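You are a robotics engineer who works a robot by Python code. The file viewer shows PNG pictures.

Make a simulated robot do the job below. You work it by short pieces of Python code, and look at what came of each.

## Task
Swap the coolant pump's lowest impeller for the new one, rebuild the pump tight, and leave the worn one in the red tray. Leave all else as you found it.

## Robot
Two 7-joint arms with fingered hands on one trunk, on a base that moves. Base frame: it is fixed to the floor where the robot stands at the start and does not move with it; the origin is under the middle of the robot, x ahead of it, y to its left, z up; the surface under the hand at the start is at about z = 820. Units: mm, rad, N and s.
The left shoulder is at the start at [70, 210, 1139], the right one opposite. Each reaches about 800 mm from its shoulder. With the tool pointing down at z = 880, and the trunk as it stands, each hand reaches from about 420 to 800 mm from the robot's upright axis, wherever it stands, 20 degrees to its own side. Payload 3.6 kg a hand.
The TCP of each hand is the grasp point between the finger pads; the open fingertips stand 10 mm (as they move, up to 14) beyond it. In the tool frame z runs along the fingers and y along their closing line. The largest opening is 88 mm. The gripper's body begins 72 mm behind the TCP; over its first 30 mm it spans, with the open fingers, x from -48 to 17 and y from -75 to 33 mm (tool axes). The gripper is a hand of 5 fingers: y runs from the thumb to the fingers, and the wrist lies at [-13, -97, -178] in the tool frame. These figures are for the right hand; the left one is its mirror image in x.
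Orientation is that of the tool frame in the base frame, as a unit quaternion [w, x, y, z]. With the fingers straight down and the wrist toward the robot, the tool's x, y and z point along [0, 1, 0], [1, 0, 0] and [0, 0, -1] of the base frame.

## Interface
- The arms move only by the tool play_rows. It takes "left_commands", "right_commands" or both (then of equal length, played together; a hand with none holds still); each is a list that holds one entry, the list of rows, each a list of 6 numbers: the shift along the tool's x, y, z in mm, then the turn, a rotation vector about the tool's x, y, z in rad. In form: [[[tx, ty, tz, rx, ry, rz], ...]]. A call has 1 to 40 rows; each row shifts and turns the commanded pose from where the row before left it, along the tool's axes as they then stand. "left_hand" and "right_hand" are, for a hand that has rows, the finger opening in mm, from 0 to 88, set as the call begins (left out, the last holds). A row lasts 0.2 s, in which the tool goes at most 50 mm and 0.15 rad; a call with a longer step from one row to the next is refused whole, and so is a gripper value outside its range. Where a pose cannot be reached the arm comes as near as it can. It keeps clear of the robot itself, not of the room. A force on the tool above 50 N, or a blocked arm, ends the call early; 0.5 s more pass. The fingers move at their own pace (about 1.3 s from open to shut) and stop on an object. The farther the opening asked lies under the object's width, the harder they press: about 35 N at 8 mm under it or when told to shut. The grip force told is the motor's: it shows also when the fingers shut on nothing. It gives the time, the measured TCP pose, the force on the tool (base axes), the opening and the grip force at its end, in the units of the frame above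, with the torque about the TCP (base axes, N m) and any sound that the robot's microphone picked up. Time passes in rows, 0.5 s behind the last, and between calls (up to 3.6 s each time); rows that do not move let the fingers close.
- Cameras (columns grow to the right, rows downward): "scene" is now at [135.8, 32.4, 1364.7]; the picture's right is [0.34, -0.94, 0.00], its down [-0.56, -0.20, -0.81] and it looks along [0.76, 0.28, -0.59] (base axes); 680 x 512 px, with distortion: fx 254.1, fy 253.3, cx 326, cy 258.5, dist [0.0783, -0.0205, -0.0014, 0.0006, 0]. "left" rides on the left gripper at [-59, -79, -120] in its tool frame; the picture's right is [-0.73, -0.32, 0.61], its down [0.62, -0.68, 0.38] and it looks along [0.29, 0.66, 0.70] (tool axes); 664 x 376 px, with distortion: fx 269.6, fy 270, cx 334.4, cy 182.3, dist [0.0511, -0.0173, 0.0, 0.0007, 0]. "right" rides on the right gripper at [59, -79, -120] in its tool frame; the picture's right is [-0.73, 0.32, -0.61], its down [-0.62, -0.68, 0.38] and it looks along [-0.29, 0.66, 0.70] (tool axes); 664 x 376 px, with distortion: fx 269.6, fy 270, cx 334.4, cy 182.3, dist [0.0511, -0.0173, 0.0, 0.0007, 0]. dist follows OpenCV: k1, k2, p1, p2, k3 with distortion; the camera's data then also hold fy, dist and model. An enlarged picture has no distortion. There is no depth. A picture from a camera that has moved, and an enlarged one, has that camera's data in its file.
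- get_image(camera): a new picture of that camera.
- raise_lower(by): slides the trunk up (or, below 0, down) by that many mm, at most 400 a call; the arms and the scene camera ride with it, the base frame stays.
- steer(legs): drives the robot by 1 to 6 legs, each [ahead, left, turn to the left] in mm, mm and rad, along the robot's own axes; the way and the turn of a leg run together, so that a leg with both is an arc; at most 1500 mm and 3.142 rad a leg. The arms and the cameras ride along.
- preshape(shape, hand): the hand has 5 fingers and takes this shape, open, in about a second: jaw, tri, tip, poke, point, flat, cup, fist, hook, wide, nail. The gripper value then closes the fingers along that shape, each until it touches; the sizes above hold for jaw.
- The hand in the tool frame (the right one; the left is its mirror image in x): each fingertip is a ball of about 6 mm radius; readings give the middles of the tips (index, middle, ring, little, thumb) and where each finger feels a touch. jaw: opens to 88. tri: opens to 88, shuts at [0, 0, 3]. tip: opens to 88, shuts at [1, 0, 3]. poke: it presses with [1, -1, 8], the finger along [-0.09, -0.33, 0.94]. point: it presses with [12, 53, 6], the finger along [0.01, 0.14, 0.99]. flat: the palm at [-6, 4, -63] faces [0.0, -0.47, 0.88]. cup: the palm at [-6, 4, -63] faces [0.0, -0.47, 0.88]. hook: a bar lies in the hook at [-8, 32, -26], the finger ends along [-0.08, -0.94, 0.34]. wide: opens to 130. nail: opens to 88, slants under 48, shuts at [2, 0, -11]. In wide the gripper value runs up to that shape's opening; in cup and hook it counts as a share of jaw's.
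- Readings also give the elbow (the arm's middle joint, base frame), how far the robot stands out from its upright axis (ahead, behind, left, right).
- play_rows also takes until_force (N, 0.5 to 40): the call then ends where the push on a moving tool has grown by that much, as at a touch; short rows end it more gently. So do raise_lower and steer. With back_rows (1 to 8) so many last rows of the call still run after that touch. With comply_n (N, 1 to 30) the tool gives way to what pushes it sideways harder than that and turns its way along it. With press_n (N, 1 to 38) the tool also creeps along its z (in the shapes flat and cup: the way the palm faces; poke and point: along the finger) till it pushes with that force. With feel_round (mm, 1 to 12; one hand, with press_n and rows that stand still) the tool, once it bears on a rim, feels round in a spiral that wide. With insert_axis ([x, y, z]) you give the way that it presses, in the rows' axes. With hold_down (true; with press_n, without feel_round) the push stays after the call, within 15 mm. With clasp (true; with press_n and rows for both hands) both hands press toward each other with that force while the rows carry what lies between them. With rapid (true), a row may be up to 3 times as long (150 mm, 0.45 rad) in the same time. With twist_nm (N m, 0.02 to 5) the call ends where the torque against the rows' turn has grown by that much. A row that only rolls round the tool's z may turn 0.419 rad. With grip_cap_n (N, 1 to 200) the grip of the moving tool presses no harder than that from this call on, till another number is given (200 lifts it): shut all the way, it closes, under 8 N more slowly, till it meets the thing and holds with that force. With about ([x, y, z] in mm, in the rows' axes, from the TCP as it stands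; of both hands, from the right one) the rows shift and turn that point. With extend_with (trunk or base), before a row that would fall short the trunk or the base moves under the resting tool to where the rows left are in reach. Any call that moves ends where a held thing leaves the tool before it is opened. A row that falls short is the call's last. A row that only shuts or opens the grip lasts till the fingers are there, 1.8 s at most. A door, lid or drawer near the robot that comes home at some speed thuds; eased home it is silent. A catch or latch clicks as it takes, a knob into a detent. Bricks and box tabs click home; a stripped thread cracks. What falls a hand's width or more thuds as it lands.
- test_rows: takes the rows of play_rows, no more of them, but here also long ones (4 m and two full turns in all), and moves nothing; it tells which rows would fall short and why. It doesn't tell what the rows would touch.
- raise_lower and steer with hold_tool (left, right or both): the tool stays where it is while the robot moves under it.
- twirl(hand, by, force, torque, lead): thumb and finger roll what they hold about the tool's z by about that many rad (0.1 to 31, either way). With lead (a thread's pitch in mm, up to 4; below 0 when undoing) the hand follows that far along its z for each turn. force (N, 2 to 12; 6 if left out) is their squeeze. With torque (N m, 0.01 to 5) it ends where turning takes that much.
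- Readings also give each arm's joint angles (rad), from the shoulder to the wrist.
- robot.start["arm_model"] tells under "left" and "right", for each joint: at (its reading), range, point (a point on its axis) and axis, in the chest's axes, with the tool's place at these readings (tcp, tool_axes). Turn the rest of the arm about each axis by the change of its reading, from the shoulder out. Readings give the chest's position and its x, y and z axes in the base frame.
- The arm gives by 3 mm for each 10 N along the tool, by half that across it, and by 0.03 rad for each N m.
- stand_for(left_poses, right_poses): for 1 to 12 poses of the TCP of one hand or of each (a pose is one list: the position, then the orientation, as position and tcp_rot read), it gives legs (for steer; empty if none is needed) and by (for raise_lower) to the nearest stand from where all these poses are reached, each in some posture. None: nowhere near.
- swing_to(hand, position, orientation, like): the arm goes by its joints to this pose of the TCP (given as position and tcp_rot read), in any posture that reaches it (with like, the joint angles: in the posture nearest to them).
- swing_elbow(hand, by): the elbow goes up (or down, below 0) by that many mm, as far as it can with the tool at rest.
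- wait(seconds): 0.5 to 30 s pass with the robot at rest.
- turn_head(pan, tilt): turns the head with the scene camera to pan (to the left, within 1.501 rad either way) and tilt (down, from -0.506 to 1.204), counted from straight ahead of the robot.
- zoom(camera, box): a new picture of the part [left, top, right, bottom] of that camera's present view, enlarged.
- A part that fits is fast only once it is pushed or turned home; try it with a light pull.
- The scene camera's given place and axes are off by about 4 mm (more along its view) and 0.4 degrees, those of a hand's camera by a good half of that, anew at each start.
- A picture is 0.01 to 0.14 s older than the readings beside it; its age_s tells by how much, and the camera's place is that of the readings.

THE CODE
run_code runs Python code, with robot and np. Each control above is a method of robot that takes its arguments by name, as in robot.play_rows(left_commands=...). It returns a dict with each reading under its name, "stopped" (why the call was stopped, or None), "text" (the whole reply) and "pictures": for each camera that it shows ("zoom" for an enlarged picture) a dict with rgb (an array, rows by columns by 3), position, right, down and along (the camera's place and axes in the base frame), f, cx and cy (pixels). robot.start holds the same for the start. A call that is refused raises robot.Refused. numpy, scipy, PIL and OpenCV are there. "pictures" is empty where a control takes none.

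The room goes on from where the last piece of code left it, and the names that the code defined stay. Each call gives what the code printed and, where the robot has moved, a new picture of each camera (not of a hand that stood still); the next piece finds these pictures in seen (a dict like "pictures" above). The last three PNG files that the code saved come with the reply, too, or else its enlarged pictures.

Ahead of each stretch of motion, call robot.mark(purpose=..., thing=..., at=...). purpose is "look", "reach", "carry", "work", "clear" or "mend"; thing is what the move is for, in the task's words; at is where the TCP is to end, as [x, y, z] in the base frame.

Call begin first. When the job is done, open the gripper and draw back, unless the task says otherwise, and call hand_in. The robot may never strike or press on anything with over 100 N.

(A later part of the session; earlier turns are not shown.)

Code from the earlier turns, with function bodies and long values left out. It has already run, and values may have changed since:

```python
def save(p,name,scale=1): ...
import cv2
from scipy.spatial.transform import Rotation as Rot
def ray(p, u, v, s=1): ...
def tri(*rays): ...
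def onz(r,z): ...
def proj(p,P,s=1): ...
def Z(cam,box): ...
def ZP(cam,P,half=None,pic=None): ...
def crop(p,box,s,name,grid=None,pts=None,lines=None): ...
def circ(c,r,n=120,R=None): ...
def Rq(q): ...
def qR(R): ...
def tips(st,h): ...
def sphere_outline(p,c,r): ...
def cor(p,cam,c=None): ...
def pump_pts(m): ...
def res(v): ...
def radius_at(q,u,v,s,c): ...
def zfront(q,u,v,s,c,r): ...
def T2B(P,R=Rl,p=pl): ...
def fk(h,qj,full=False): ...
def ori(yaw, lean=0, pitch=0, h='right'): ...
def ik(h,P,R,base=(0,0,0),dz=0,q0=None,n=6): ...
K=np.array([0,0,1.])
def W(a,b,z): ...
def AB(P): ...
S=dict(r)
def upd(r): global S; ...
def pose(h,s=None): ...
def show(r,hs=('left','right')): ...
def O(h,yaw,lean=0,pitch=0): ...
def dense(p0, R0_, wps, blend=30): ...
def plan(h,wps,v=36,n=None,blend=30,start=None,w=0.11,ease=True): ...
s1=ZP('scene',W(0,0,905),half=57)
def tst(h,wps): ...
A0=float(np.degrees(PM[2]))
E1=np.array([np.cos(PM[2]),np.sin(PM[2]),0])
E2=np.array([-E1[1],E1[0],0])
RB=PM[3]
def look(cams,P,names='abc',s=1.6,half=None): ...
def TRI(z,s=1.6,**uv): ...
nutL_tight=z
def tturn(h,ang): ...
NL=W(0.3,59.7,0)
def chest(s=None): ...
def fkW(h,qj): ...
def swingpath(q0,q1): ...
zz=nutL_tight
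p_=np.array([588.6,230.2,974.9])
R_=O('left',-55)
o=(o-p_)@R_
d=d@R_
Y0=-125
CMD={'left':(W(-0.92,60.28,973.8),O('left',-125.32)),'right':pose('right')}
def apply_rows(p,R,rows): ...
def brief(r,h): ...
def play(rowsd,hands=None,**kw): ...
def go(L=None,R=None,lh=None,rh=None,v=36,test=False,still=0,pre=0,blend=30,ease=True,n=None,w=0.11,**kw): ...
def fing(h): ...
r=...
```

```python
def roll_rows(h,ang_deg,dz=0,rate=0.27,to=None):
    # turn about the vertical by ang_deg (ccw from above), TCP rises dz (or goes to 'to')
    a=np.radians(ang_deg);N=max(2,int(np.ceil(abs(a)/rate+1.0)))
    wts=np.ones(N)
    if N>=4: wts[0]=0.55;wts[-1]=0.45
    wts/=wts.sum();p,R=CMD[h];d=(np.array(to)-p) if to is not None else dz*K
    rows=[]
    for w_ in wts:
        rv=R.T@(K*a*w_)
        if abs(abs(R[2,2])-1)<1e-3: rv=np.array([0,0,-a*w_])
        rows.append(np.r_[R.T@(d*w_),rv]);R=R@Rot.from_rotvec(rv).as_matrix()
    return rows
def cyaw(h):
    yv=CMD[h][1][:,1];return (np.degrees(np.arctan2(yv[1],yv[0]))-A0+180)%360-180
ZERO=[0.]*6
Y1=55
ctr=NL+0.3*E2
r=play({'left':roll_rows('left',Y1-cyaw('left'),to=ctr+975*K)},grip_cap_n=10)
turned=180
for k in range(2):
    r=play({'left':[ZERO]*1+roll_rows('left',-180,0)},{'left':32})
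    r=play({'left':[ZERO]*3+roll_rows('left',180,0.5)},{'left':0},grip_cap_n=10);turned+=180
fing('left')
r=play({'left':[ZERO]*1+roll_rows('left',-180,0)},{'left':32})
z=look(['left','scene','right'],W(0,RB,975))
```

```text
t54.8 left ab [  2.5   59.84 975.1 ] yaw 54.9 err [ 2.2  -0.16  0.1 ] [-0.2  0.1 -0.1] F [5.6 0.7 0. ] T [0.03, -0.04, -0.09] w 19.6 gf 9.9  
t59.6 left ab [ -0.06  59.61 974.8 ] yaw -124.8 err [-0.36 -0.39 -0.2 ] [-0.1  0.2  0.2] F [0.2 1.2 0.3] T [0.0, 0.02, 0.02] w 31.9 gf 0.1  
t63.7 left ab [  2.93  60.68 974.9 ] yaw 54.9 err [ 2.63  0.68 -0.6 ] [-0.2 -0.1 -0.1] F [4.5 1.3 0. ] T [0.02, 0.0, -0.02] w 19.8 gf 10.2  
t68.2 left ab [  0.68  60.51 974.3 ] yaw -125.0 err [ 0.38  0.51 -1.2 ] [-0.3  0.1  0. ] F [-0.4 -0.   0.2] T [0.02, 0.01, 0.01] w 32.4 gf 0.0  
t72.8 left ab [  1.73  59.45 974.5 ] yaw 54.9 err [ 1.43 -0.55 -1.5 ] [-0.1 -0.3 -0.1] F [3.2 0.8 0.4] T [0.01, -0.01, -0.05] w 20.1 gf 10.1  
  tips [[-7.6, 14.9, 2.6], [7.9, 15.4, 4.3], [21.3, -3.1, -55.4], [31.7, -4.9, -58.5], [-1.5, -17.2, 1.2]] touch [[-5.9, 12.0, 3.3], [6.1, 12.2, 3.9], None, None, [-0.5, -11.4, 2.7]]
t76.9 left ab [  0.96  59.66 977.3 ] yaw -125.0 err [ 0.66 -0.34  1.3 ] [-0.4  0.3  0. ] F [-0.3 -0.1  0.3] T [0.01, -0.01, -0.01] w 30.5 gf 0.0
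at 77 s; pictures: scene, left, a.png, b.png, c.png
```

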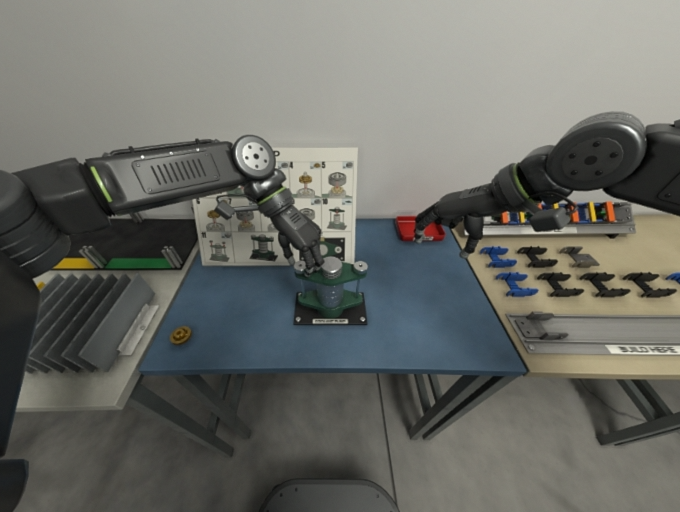

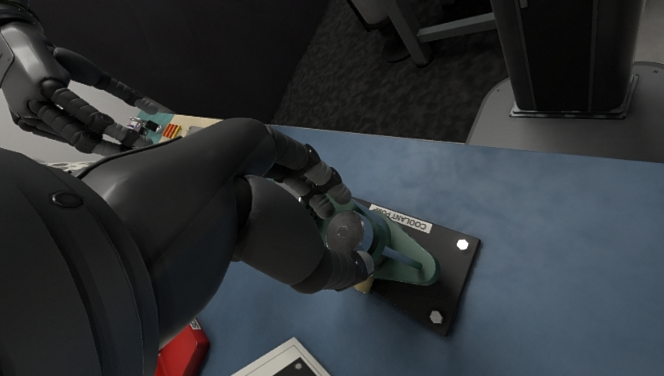

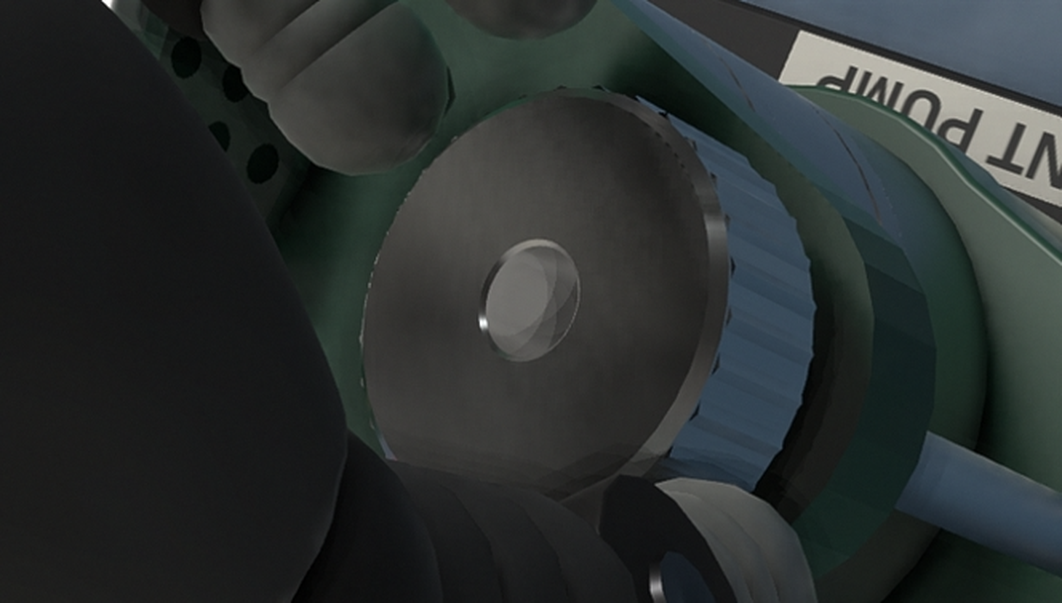

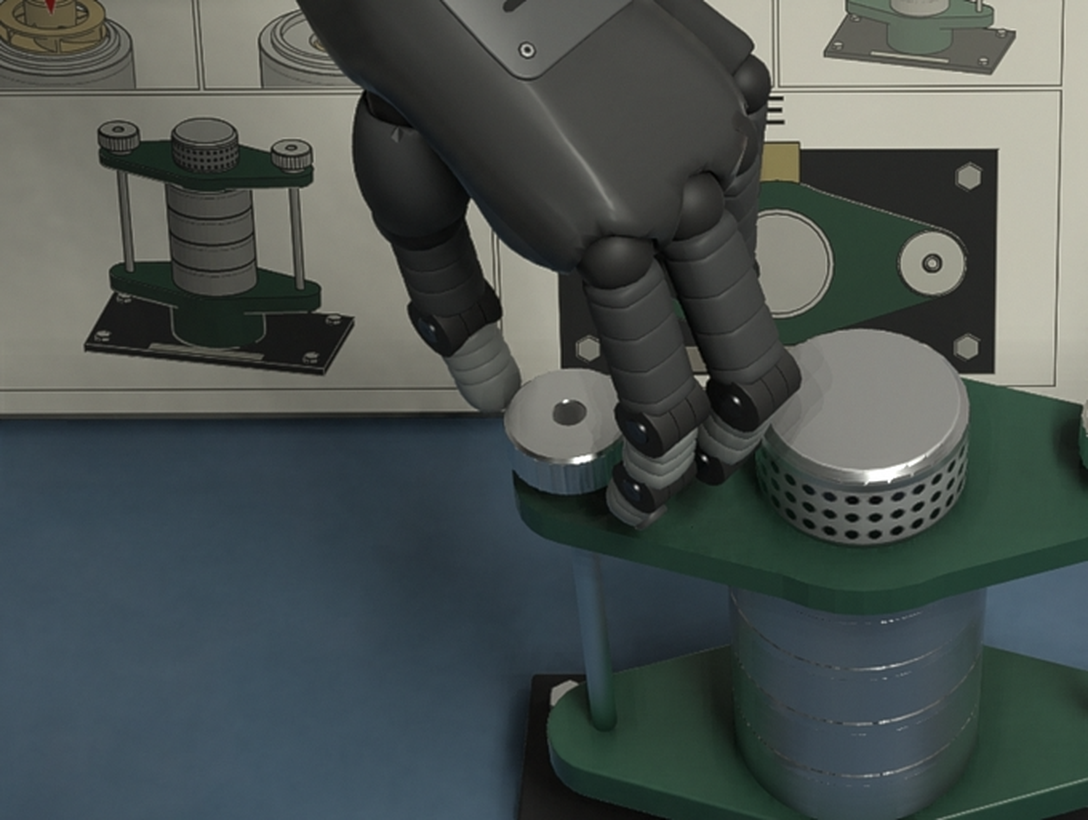

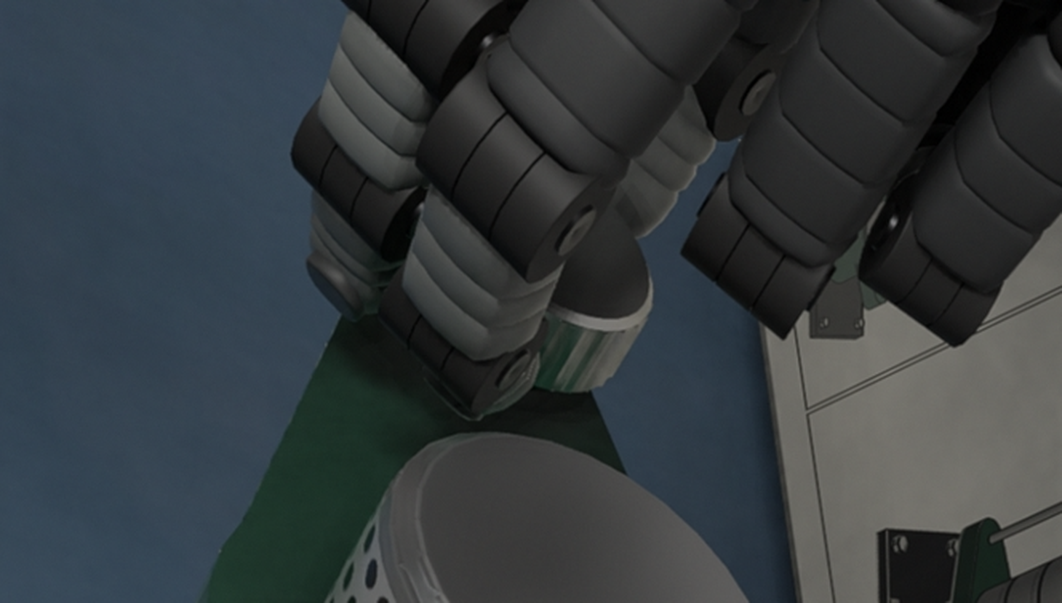

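```python
def hole_px(p,P,rad=16):
    g=cv2.cvtColor(p['rgb'],cv2.COLOR_RGB2GRAY).astype(float)
    u,v=proj(p,P)[0];ui,vi=int(round(u)),int(round(v))
    best=None
    sub=cv2.resize(g[vi-rad:vi+rad+1,ui-rad:ui+rad+1],None,fx=4,fy=4,interpolation=cv2.INTER_CUBIC)
    bg=np.median(np.r_[sub[0],sub[-1],sub[:,0],sub[:,-1]])
    m=(np.abs(sub-bg)>12).astype(np.uint8)
    m=cv2.morphologyEx(m,cv2.MORPH_CLOSE,np.ones((9,9),np.uint8))
    n,lab,stt,cen=cv2.connectedComponentsWithStats(m)
    k=1+np.argmax(stt[1:,4]*(np.linalg.norm(cen[1:]-np.array(sub.shape[::-1])/2,axis=1)<30))
    hull=cv2.convexHull(np.argwhere(lab==k)[:,::-1].astype(np.float32));M=cv2.moments(hull)
    return ui-rad+(M['m10']/M['m00']+0.5)/4-0.5,vi-rad+(M['m01']/M['m00']+0.5)/4-0.5
def z_on_axis(q,uv,ax):
    o,d=ray(q,*uv);t=((np.array(ax)-o)[:2]@d[:2])/(d[:2]@d[:2]);return o[2]+t*d[2]
NR=W(0.0,-59.6,0)
def nut_heights(zl=977,zr=977,p=None):
    p=p or ZP('scene',W(0,0,965),half=57);q=cor(p,'scene');out=[]
    for ax,z_ in ((NL,zl),(NR,zr)):
        try: out.append(z_on_axis(q,hole_px(q,ax+z_*K),ax))
        except Exception as e: out.append(np.nan)
    return np.array(out),p
print(nut_heights(p=s1)[0])
h_,p=nut_heights(979,977);print(h_);save(p,'a.png',1.6)
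```

```text
[976.42 976.88]
[978.11 976.81]
at 77 s; pictures: a.png
```

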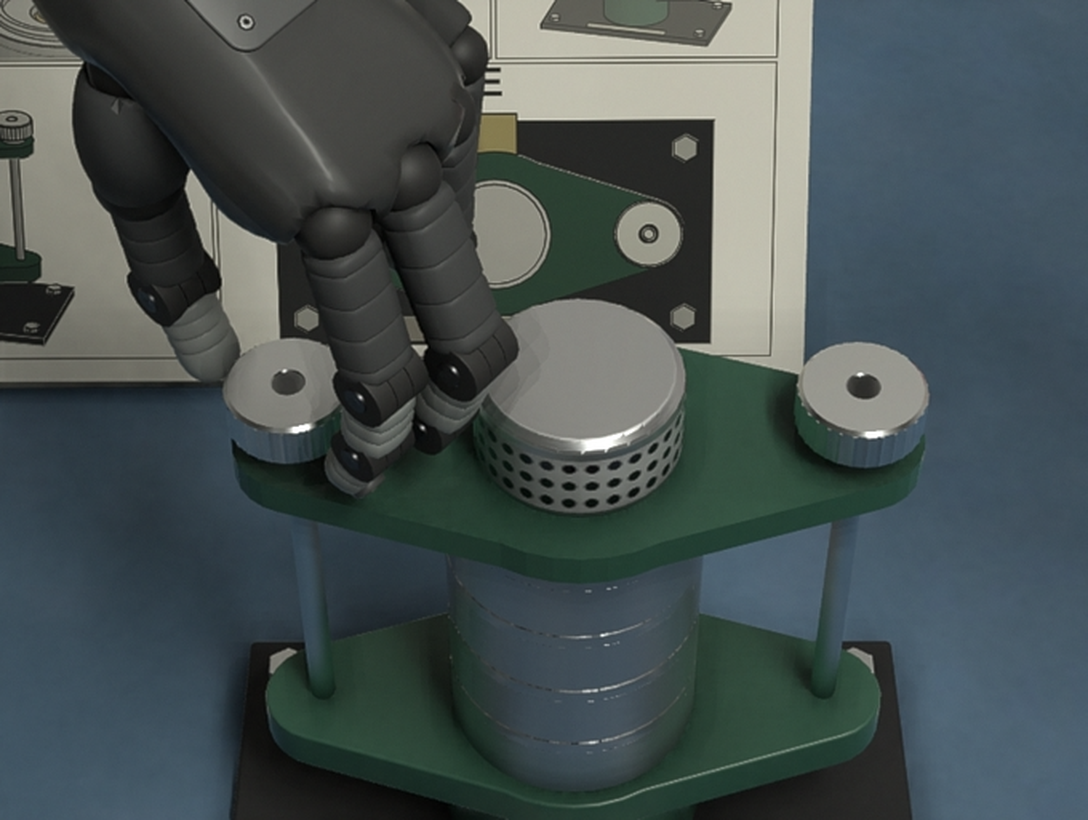

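```python
OFF=np.array([0.9,-0.7,0])
def spin_rows(h,ax,y1,z1,rate=0.3,off=OFF):
    p,R=CMD[h];y0=cyaw(h);a=np.radians(y1-y0);N=max(2,int(np.ceil(abs(a)/rate+1.0)))
    wts=np.ones(N)
    if N>=4: wts[0]=0.55;wts[-1]=0.45
    us=np.cumsum(wts)/wts.sum();c0=p+R@off;c1=np.array([ax[0],ax[1],z1]);rows=[]
    for u in us:
        Rn_=O(h,y0+(y1-y0)*u);pn=c0+(c1-c0)*u-Rn_@off
        rows.append(np.r_[R.T@(pn-p),Rot.from_matrix(R.T@Rn_).as_rotvec()]);p,R=pn,Rn_
    return rows
def mF(r,h): 
    F=np.array(r.get(h+'_mean force',r[h+'_force']),float);return np.array([F@E1,F@E2,F[2]])
def undo(ax,zc,n,Y0,Y1,idx,pull=2.2):
    # zc: TCP height for the next grip
    for k in range(n):
        r=play({'left':[ZERO]*2+spin_rows('left',ax,Y1,zc+0.5)+[[0,0,-pull,0,0,0],ZERO,ZERO]},{'left':0},grip_cap_n=12)
        zc+=(Y1-Y0)/360
        if r['stopped'] or mF(r,'left')[2]>-1.5 or r['left_grip_width']<14: print('check!');return zc,True
        r=play({'left':[ZERO,[0,0,pull,0,0,0]]+spin_rows('left',ax,Y0,zc)},{'left':32})
        hh=[977,977];hh[idx]=zc+3
        print('   nut heights',nut_heights(*hh)[0])
    return zc,False
ctr=W(0.6,60.0,0)
zc,free=undo(ctr,975.5,2,-125,55,0)
```

```text
t81.0 left ab [  2.03  59.4  977.  ] yaw 54.9 err [ 0.29 -0.65 -1.2 ] [ 0.   0.  -0.1] F [ 1.7 -0.1 -1.9] T [0.01, 0.0, -0.01] w 17.0 gf 12.1  
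t85.2 left ab [ -0.63  59.19 972.6 ] yaw -125.0 err [-0.09 -0.75 -1.2 ] [-0.3  0.1  0. ] F [ 0.  -0.4  0.3] T [-0.01, 0.01, 0.03] w 31.6 gf 0.1  
   nut heights [978.59 976.85]
t89.2 left ab [  2.86  60.9  973.8 ] yaw 54.9 err [ 1.12  0.84 -4.9 ] [ 0.   0.  -0.1] F [ 4.4 -0.2 -5.8] T [0.03, -0.02, 0.02] w 18.3 gf 12.1  
t94.6 left ab [ -0.83  60.54 973.8 ] yaw -124.8 err [-0.3   0.59 -0.5 ] [-0.3  0.2  0.2] F [-0.5 -0.1  0.4] T [-0.01, -0.02, 0.01] w 32.3 gf 0.1  
   nut heights [979.13 976.93]
at 95 s; pictures: scene, left, 133_zoom.png, 137_zoom.png
```

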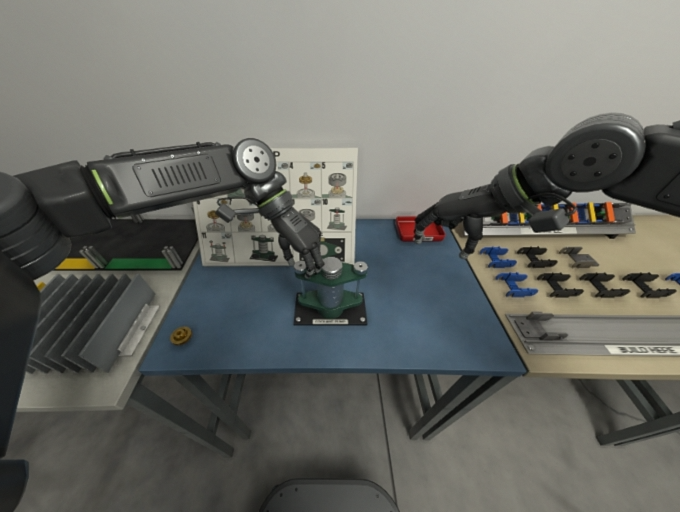

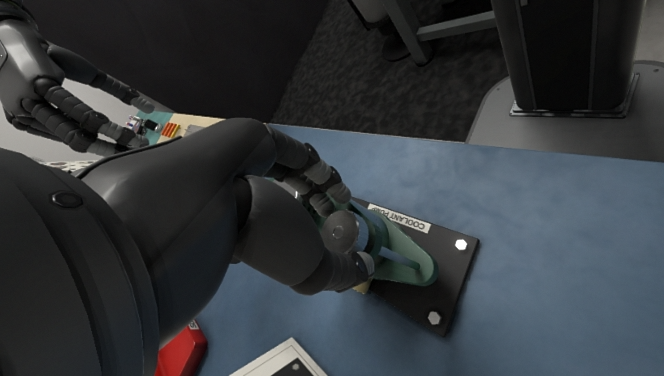

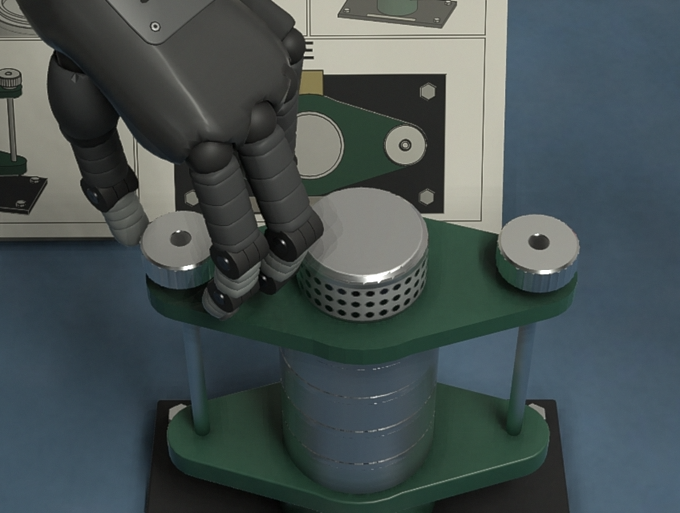

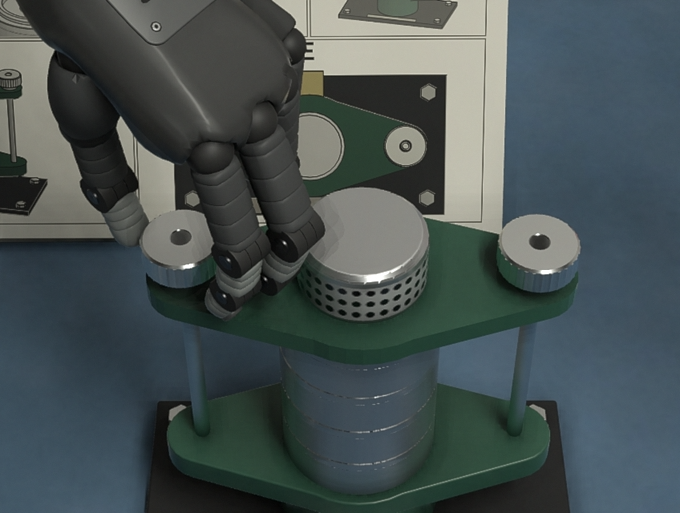

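```python
def undo(ax,zc,n,Y0,Y1,idx,pull=3.0):
    for k in range(n):
        r=play({'left':[ZERO]*2+spin_rows('left',ax,Y1,zc+0.5+pull)+[ZERO,ZERO]},{'left':0},grip_cap_n=12)
        zc+=(Y1-Y0)/360
        if r['stopped'] or mF(r,'left')[2]>-1.3 or r['left_grip_width']<14: print('check!');return zc,True
        r=play({'left':[ZERO]+spin_rows('left',ax,Y0,zc)},{'left':32})
        hh=[977,977];hh[idx]=zc+3
        nh=nut_heights(*hh)[0];print('   nut heights',nh)
    return zc,False
zc,free=undo(ctr,976.0,5,-125,55,0);print(zc,free)
z=look(['left','scene','right'],W(0,RB,978))
```

```text
t98.4 left ab [  2.69  60.42 975.2 ] yaw 54.8 err [ 0.95  0.36 -4.3 ] [-0.1  0.  -0.2] F [ 5.4  0.5 -7.3] T [0.0, -0.04, 0.0] w 17.3 gf 11.8  
t103.9 left ab [ -0.73  59.21 976.6 ] yaw -125.1 err [-0.19 -0.74  0.1 ] [-0.4 -0.  -0.1] F [-0.6  0.1 -0.1] T [0.02, -0.01, 0.03] w 30.2 gf 0.0  
   nut heights [979.4  976.81]
t107.7 left ab [  4.57  58.12 977.8 ] yaw 55.0 err [ 2.83 -1.94 -2.2 ] [-0.2 -0.2  0. ] F [ 9.8 -2.1 -1.9] T [0.03, -0.06, -0.04] w 17.6 gf 12.0  
t113.0 left ab [ -1.94  58.58 976.5 ] yaw -125.2 err [-1.4  -1.36 -0.5 ] [-0.1 -0.1 -0.2] F [-0.   0.6 -0.8] T [-0.03, 0.0, 0.01] w 32.3 gf 0.0  
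   nut heights [980.03 976.92]
t116.8 left ab [  4.05  60.72 976.8 ] yaw 54.9 err [ 2.31  0.66 -3.7 ] [-0.1 -0.3 -0.1] F [ 8.6  1.8 -4.5] T [0.05, -0.03, 0.01] w 17.1 gf 12.1  
t122.1 left ab [ -2.96  59.14 976.1 ] yaw -125.2 err [-2.43 -0.81 -1.4 ] [-0.5 -0.  -0.2] F [ 1.  -0.2 -0.5] T [0.02, -0.01, 0.03] w 32.5 gf 0.1  
   nut heights [980.42 976.79]
t126.7 left ab [  3.7   59.76 978.5 ] yaw 55.0 err [ 1.96 -0.3  -2.5 ] [ 0.1 -0.2  0. ] F [12.2  1.4 -0.8] T [0.03, -0.06, 0.0] w 15.3 gf 11.9  
check!
978.0 True
at 127 s; pictures: scene, left, a.png, b.png, c.png
```

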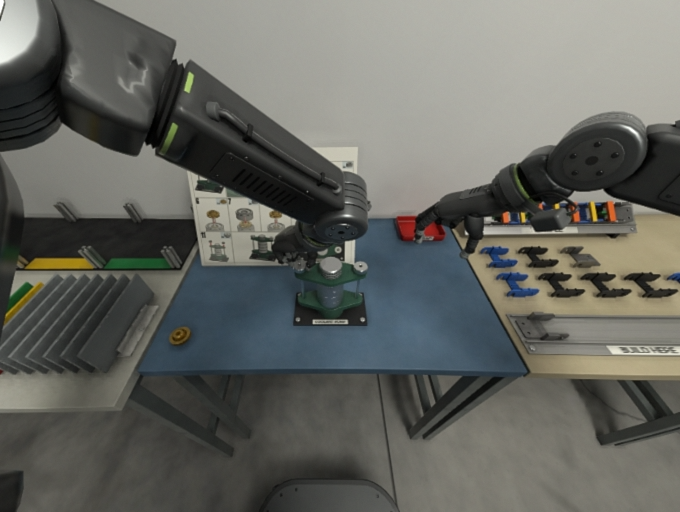

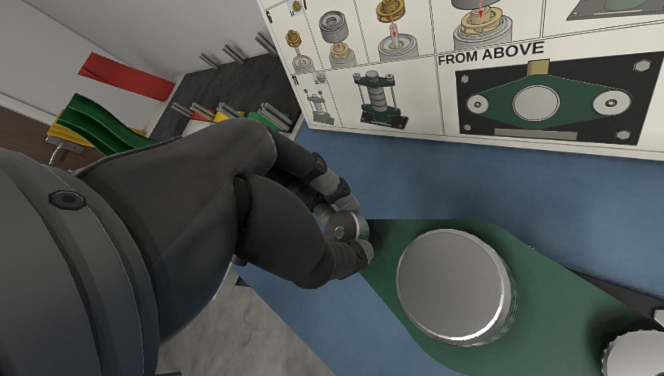

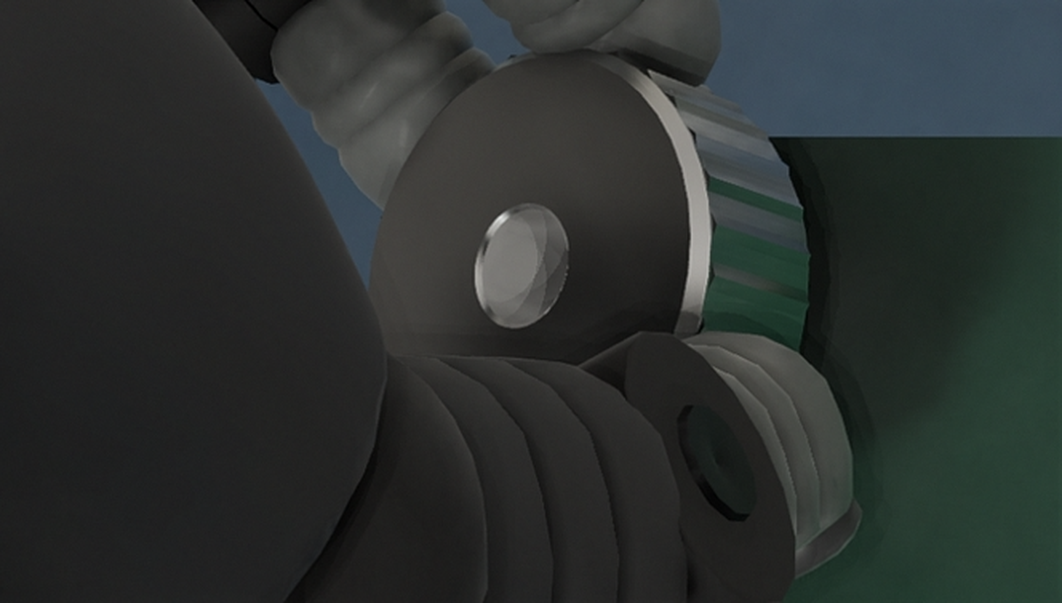

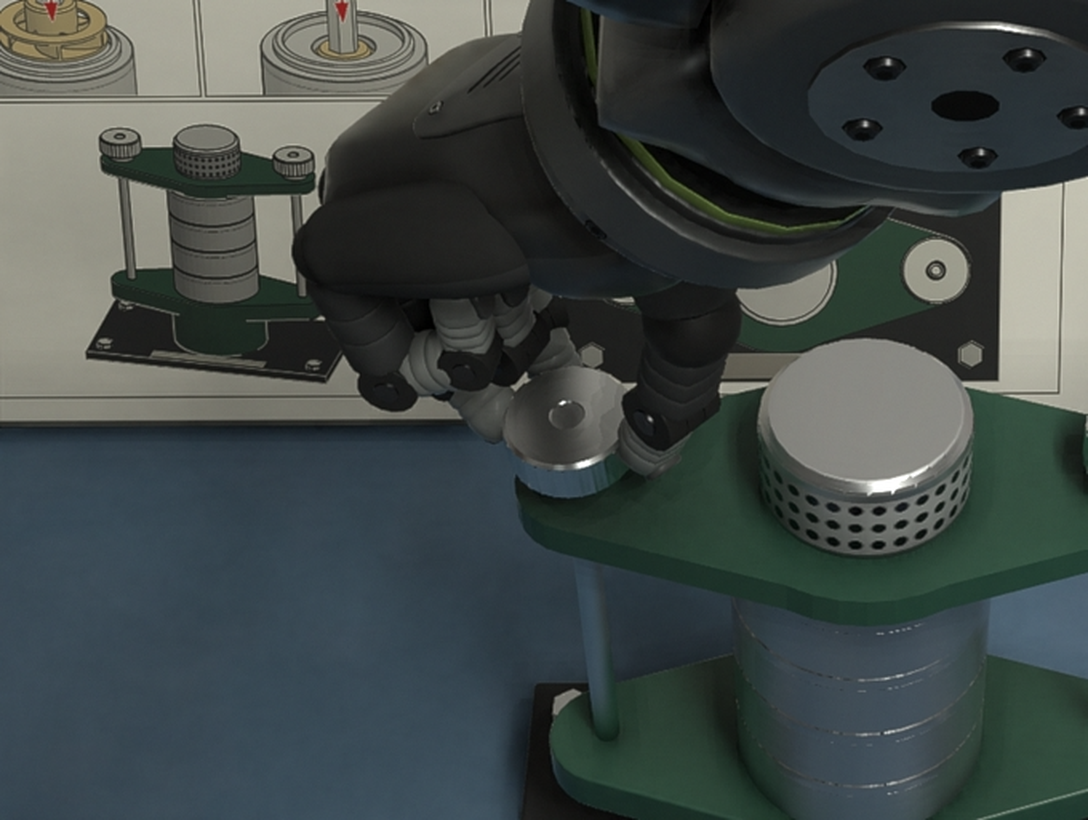

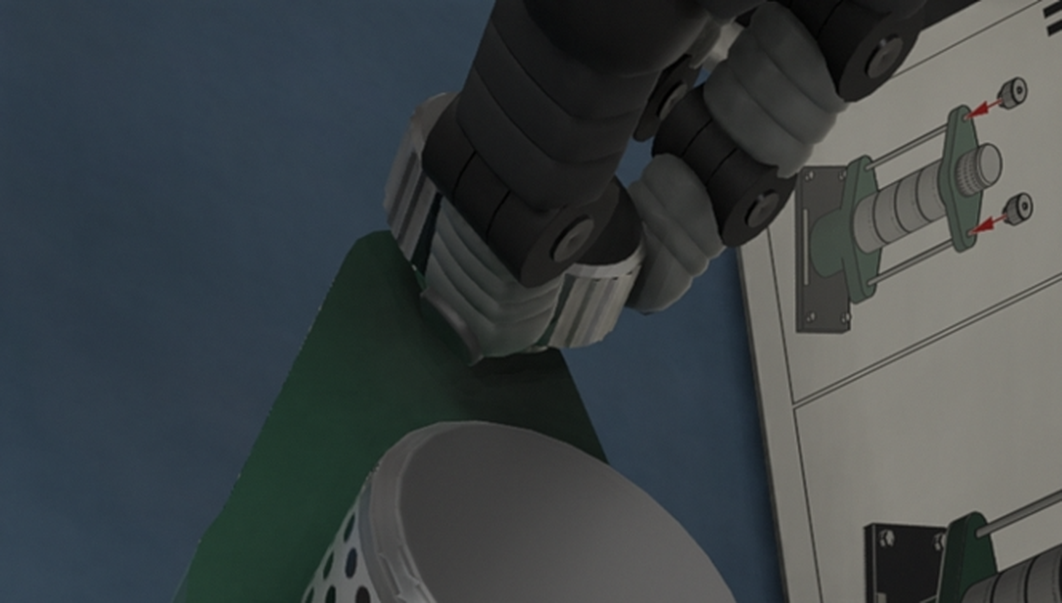

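```python
print(S['text']);print(AB(CMD['left'][0]))
print(TRI(z,left=(521,265),scene=(567,412)))
```

```text
time: 126.7
left_position: [591.4, 232.1, 978.5]
left_tcp_rot: [0.002, 0.229, 0.973, 0.001]
left_force: [10.3, 3.6, -0.8]
left_mean force: [11.86, 3.21, -0.78]
left_torque: [0.03, -0.06, 0.0]
left_grip_width: 15.3
left_finger_force: 11.9
left_shape: tri
left_fingertips: [[-7.7, 10.7, 3.9], [7.1, 14.0, 4.4], [20.5, -4.2, -54.9], [31.7, -5.9, -59.4], [-3.9, -16.7, 2.2]]
left_touch: [[-6.6, 9.0, 4.0], [5.4, 11.5, 3.9], -, -, [-1.8, -12.6, 1.6]]
left_joint angles: [2.311, 0.038, -2.313, 1.843, 1.777, -1.319, 2.449]
left_elbow: [396.6, 350.8, 1331.3]
right_position: [615.2, -18.9, 1038.5]
right_tcp_rot: [0.001, 0.232, 0.973, 0.003]
right_force: [-0.1, -0.1, 0.3]
right_mean force: [-0.32, -0.42, 0.01]
right_torque: [-0.02, 0.0, -0.01]
right_grip_width: 59.8
right_finger_force: 0.0
right_shape: tri
right_fingertips: [[6.8, 37.0, 3.6], [-6.9, 36.8, 3.0], [-21.3, -6.1, -45.8], [-31.6, -7.3, -52.8], [0.0, -37.0, 2.0]]
right_joint angles: [2.135, 1.147, -1.965, 2.032, 1.909, -0.937, -0.145]
right_elbow: [392.1, -339.4, 1209.4]
left joints allow a turn about the tool's z of: [1.571, -0.698]
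trunk travel left (down, up): [-673.0, 267.0]
robot x, y, heading: [121.7, 106.0, 0.144]
stands out: [524.0, 267.0, 277.0, 552.0]
chest position: [128.5, 104.8, 1138.3]
chest axes: [[0.9896, 0.1437, -0.0053], [-0.1437, 0.9896, 0.0009], [0.0054, -0.0002, 1.0]]
head pan, tilt: [0.002, 0.799]
[  1.74  60.06 981.  ]
(array([ -0.31,  59.58, 981.08]), array([0.77, 0.77]))
at 127 s; pictures: none, as the robot has not moved
```

```python
def rebase(h):
    CMD[h]=(pose(h)[0],CMD[h][1])
def undo(ax,zc,n,Y0,Y1,idx,ztop,pull=3.0,back_first=False):
    # ztop: present height of the nut's top by the scene camera
    for k in range(n):
        if back_first or k:
            r=play({'left':[ZERO]+spin_rows('left',ax,Y0,zc,off=np.zeros(3))},{'left':32})
        rebase('left');p,R=CMD['left'];off=R.T@(np.array([ax[0],ax[1],p[2]])-p)
        r=play({'left':[ZERO]*2+spin_rows('left',ax,Y1,p[2]+0.5+pull,off=off)+[ZERO,ZERO]},{'left':0},grip_cap_n=12)
        zc+=(Y1-Y0)/360;ztop+=(Y1-Y0)/360
        hh=[977,977];hh[idx]=ztop+0.5
        nh=nut_heights(*hh)[0];print('   nut heights',nh,'expected',round(ztop,1))
        if r['stopped'] or mF(r,'left')[2]>-1.5 or r['left_grip_width']<14: print('check!');return zc,ztop,True
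    return zc,ztop,False
print(nut_heights(981,977)[0])
ctr=W(0.3,59.8,0)
zc,ztop,free=undo(ctr,978.0,4,-125,55,0,980.9,back_first=True);print(zc,ztop,free)
z=look(['left','scene','right'],W(0,RB,980))
```

```text
[981.06 976.94]
t131.1 left ab [ -3.18  59.07 976.9 ] yaw -124.9 err [-3.48 -0.73 -1.1 ] [-0.3  0.3  0.1] F [-0.6  0.5 -0.4] T [0.0, 0.01, -0.01] w 31.6 gf 0.1  
t134.8 left ab [  5.02  59.77 979.2 ] yaw 54.9 err [ 1.24 -0.77 -1.2 ] [-0.1  0.  -0.1] F [ 0.4  0.2 -0.6] T [0.0, 0.01, 0.01] w 18.3 gf 12.1  
   nut heights [982.11 976.92] expected 981.4
check!
978.5 981.4 True
at 135 s; pictures: scene, left, a.png, b.png, c.png
```

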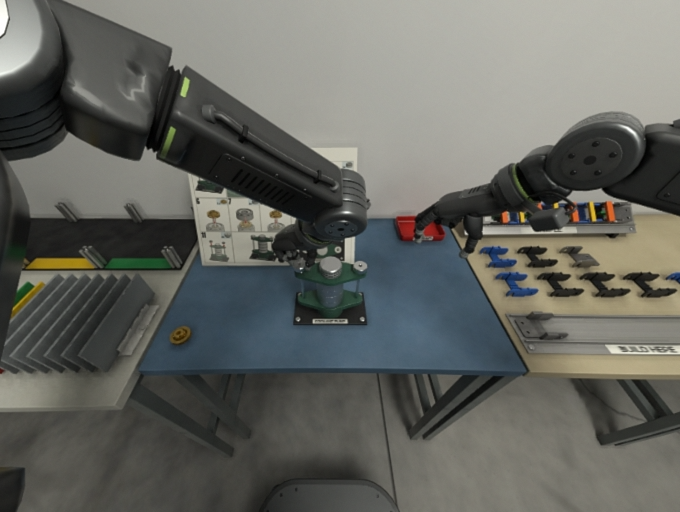

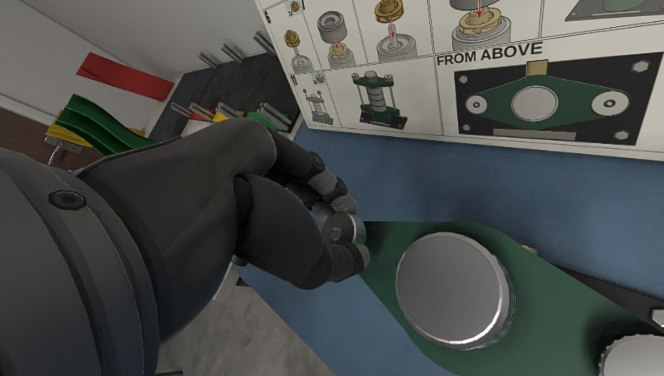

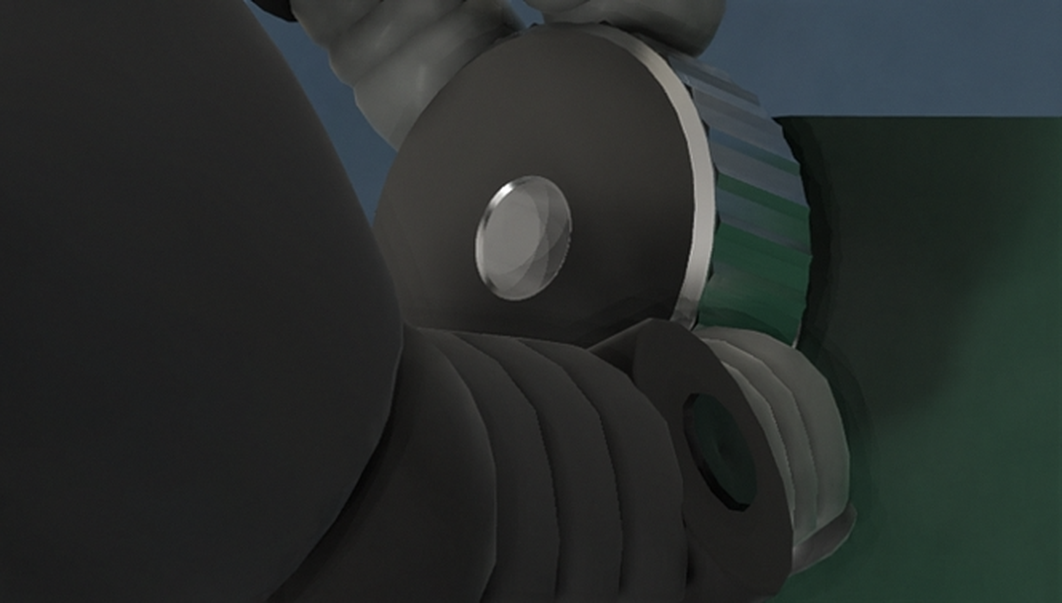

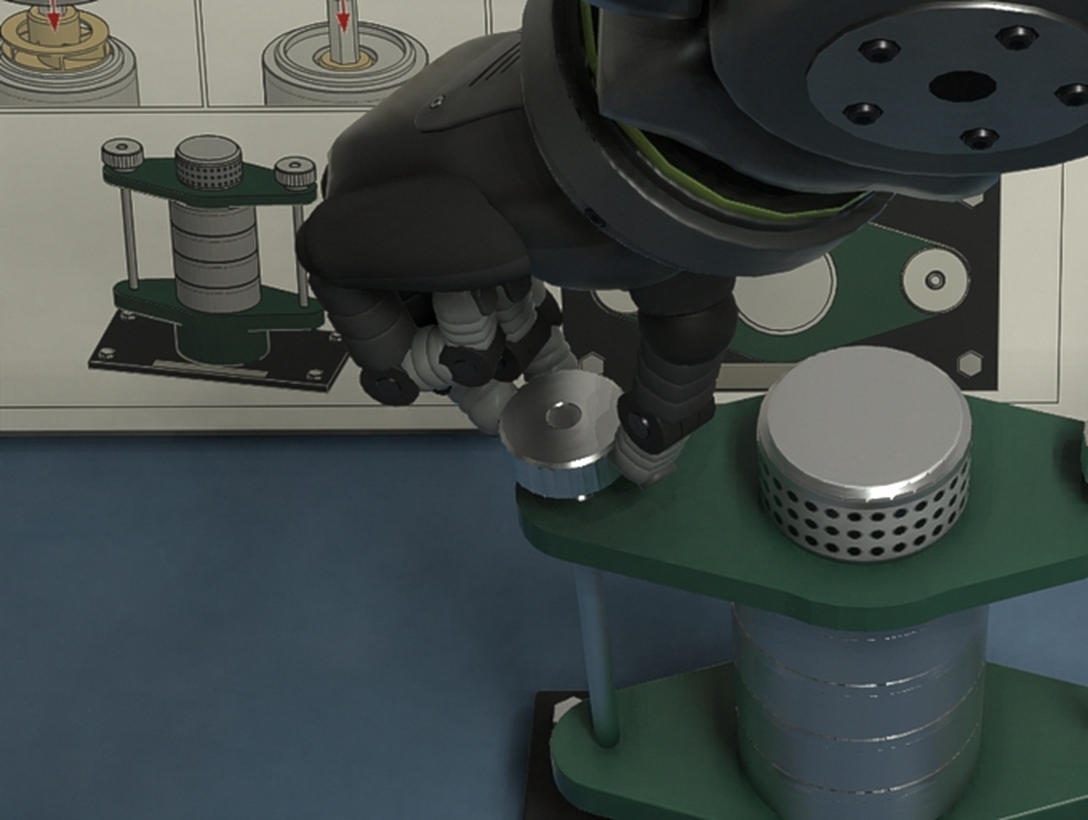

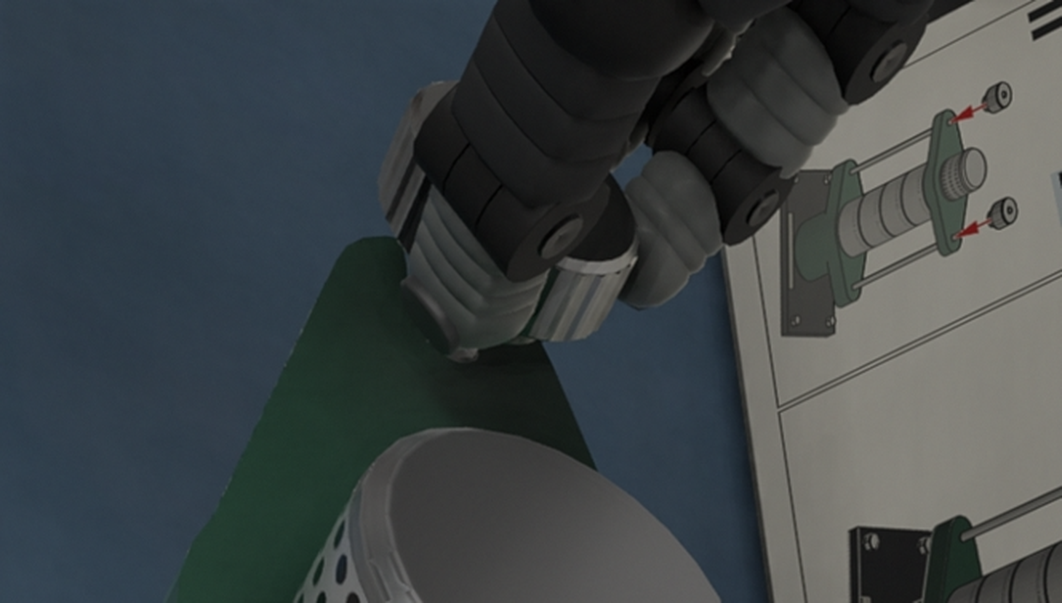

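```python
robot.mark(purpose='carry',thing='left thumb nut',at=(pose('left')[0]+16*K).tolist())
r=play({'left':[[0,0,-2,0,0,0]]*2+[[0,0,-4,0,0,0]]*3},until_force=5);fing('left')
z=look(['left','scene','right'],W(0,RB,985))
```

```text
t136.3 left ab [  5.96  59.32 994.7 ] yaw 54.7 err [ 2.18 -1.21 -1.7 ] [-0.2  0.2 -0.3] F [-0.5 -0.1 -0.8] T [-0.01, -0.01, 0.0] w 18.3 gf 12.1  
  tips [[-6.5, 12.3, 2.8], [6.8, 15.3, 3.4], [20.9, -4.0, -53.7], [30.2, -4.6, -59.6], [0.3, -18.3, 2.1]] touch [[-3.8, 8.8, 3.0], [7.2, 12.4, 2.9], None, None, [1.6, -14.1, 2.9]]
at 136 s; pictures: scene, left, a.png, b.png, c.png
```

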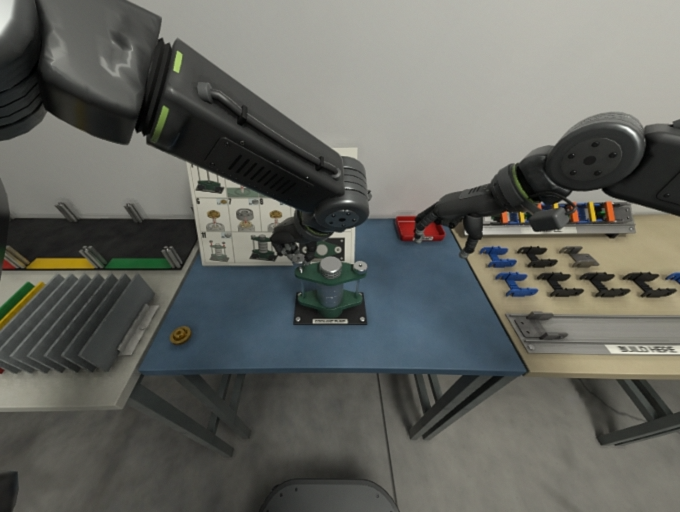

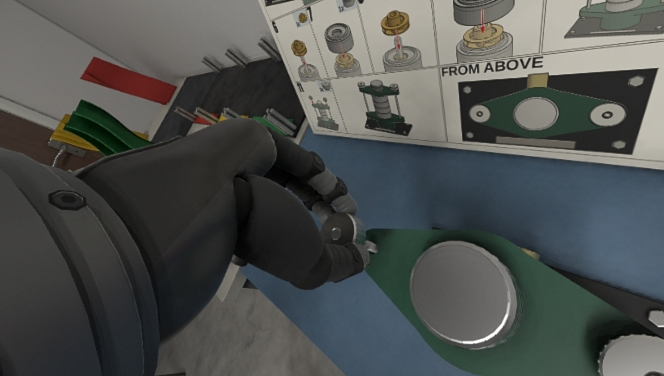

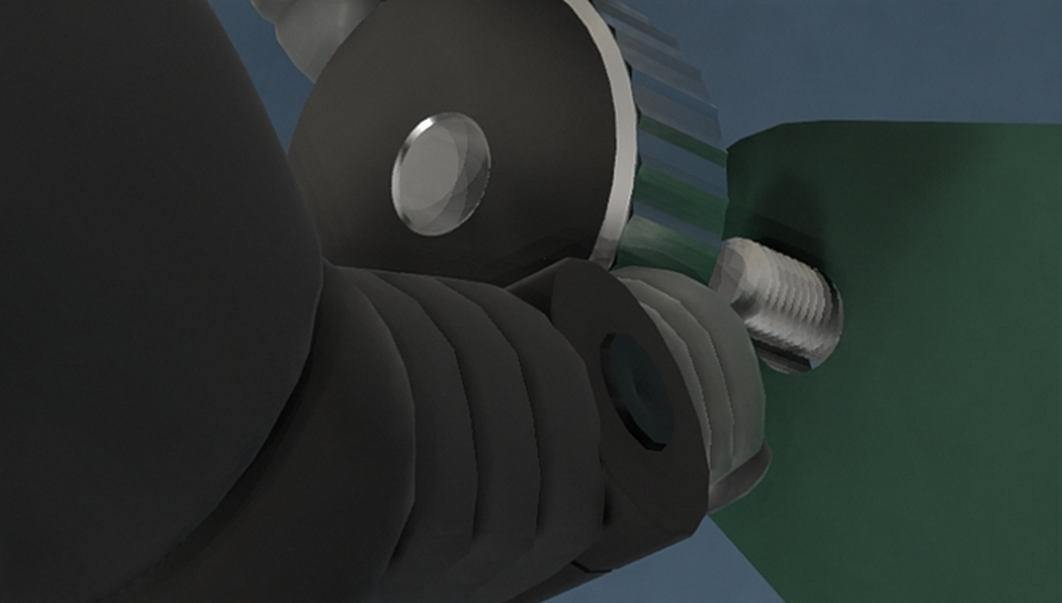

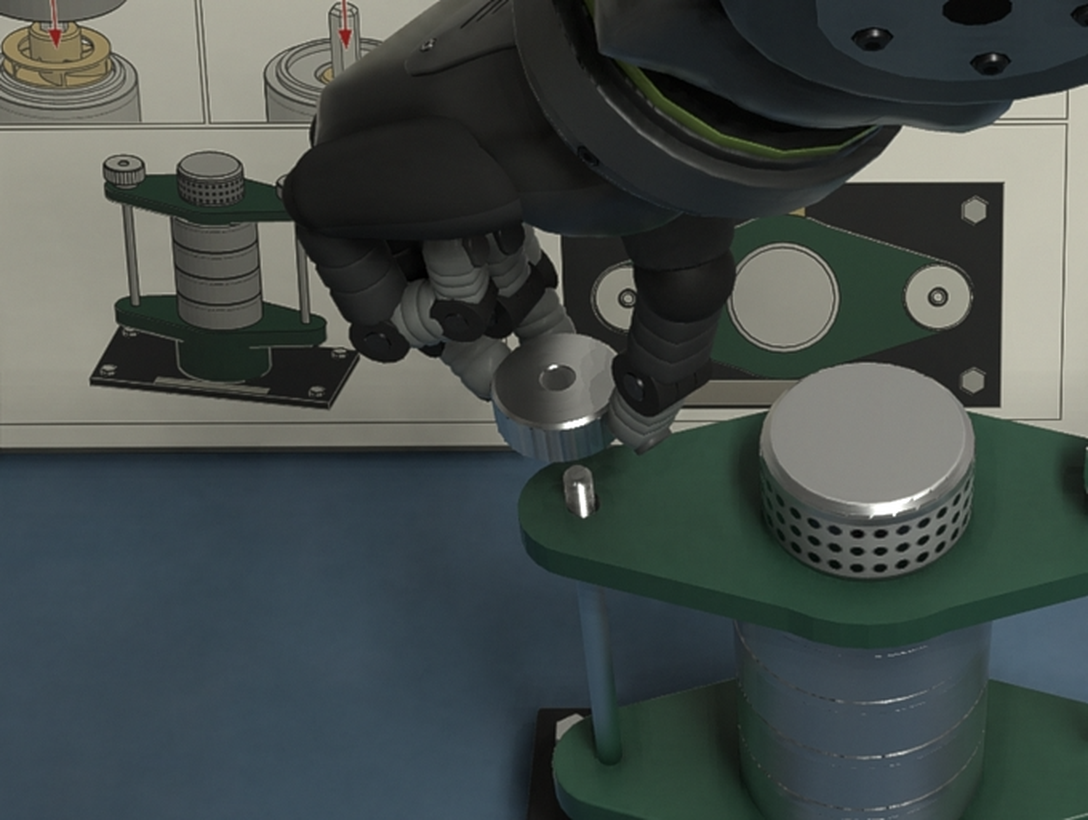

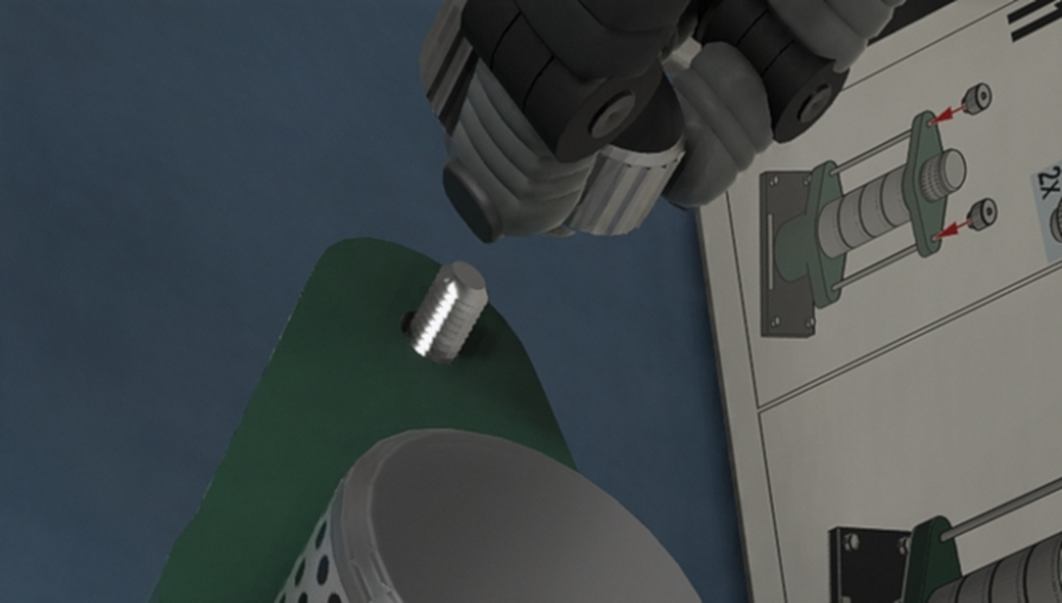

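```python
rebase('left')
PARK={'nutL':W(50,245,0),'nutR':W(-10,245,0),'I4':W(70,160,0),'I3':W(0,160,0),'I2':W(-70,160,0)}
YL=-55
robot.mark(purpose='carry',thing='left thumb nut',at=(PARK['nutL']+836*K).tolist())
r=go([(W(10,110,1005),O('left',15),40),(PARK['nutL']+900*K,O('left',YL),35),(PARK['nutL']+846*K,O('left',YL))],v=34,w=0.13)
r=play({'left':[[0,0,2,0,0,0]]*9},until_force=2.5)
z=look(['left','scene'],PARK['nutL']+832*K)
```

```text
t141.2 left ab [ 50.45 247.32 846.8 ] yaw -55.0 err [0.45 2.32 0.8 ] [ 0.  0. -0.] F [-0.  -0.2 -0.1] T [0.04, 0.01, -0.02] w 18.9 gf 12.4  
t143.6 left ab [ 49.74 246.01 833.6 ] yaw -55.1 err [0. 0. 0.] [0. 0. 0.] F [ 0.1  0.4 -0.3] T [0.05, 0.0, 0.03] w 19.1 gf 12.4 STOP stopped in row 9 (left hand): the force on the tool changed by as much as was asked; the commanded pose now lies on the row's line, as far along as the tool got ["stopped in row 9 (left hand): the force on the tool changed by as much as was asked; the commanded pose now lies on the row's line, as far along as the tool got"]
at 144 s; pictures: scene, left, a.png, b.png
```

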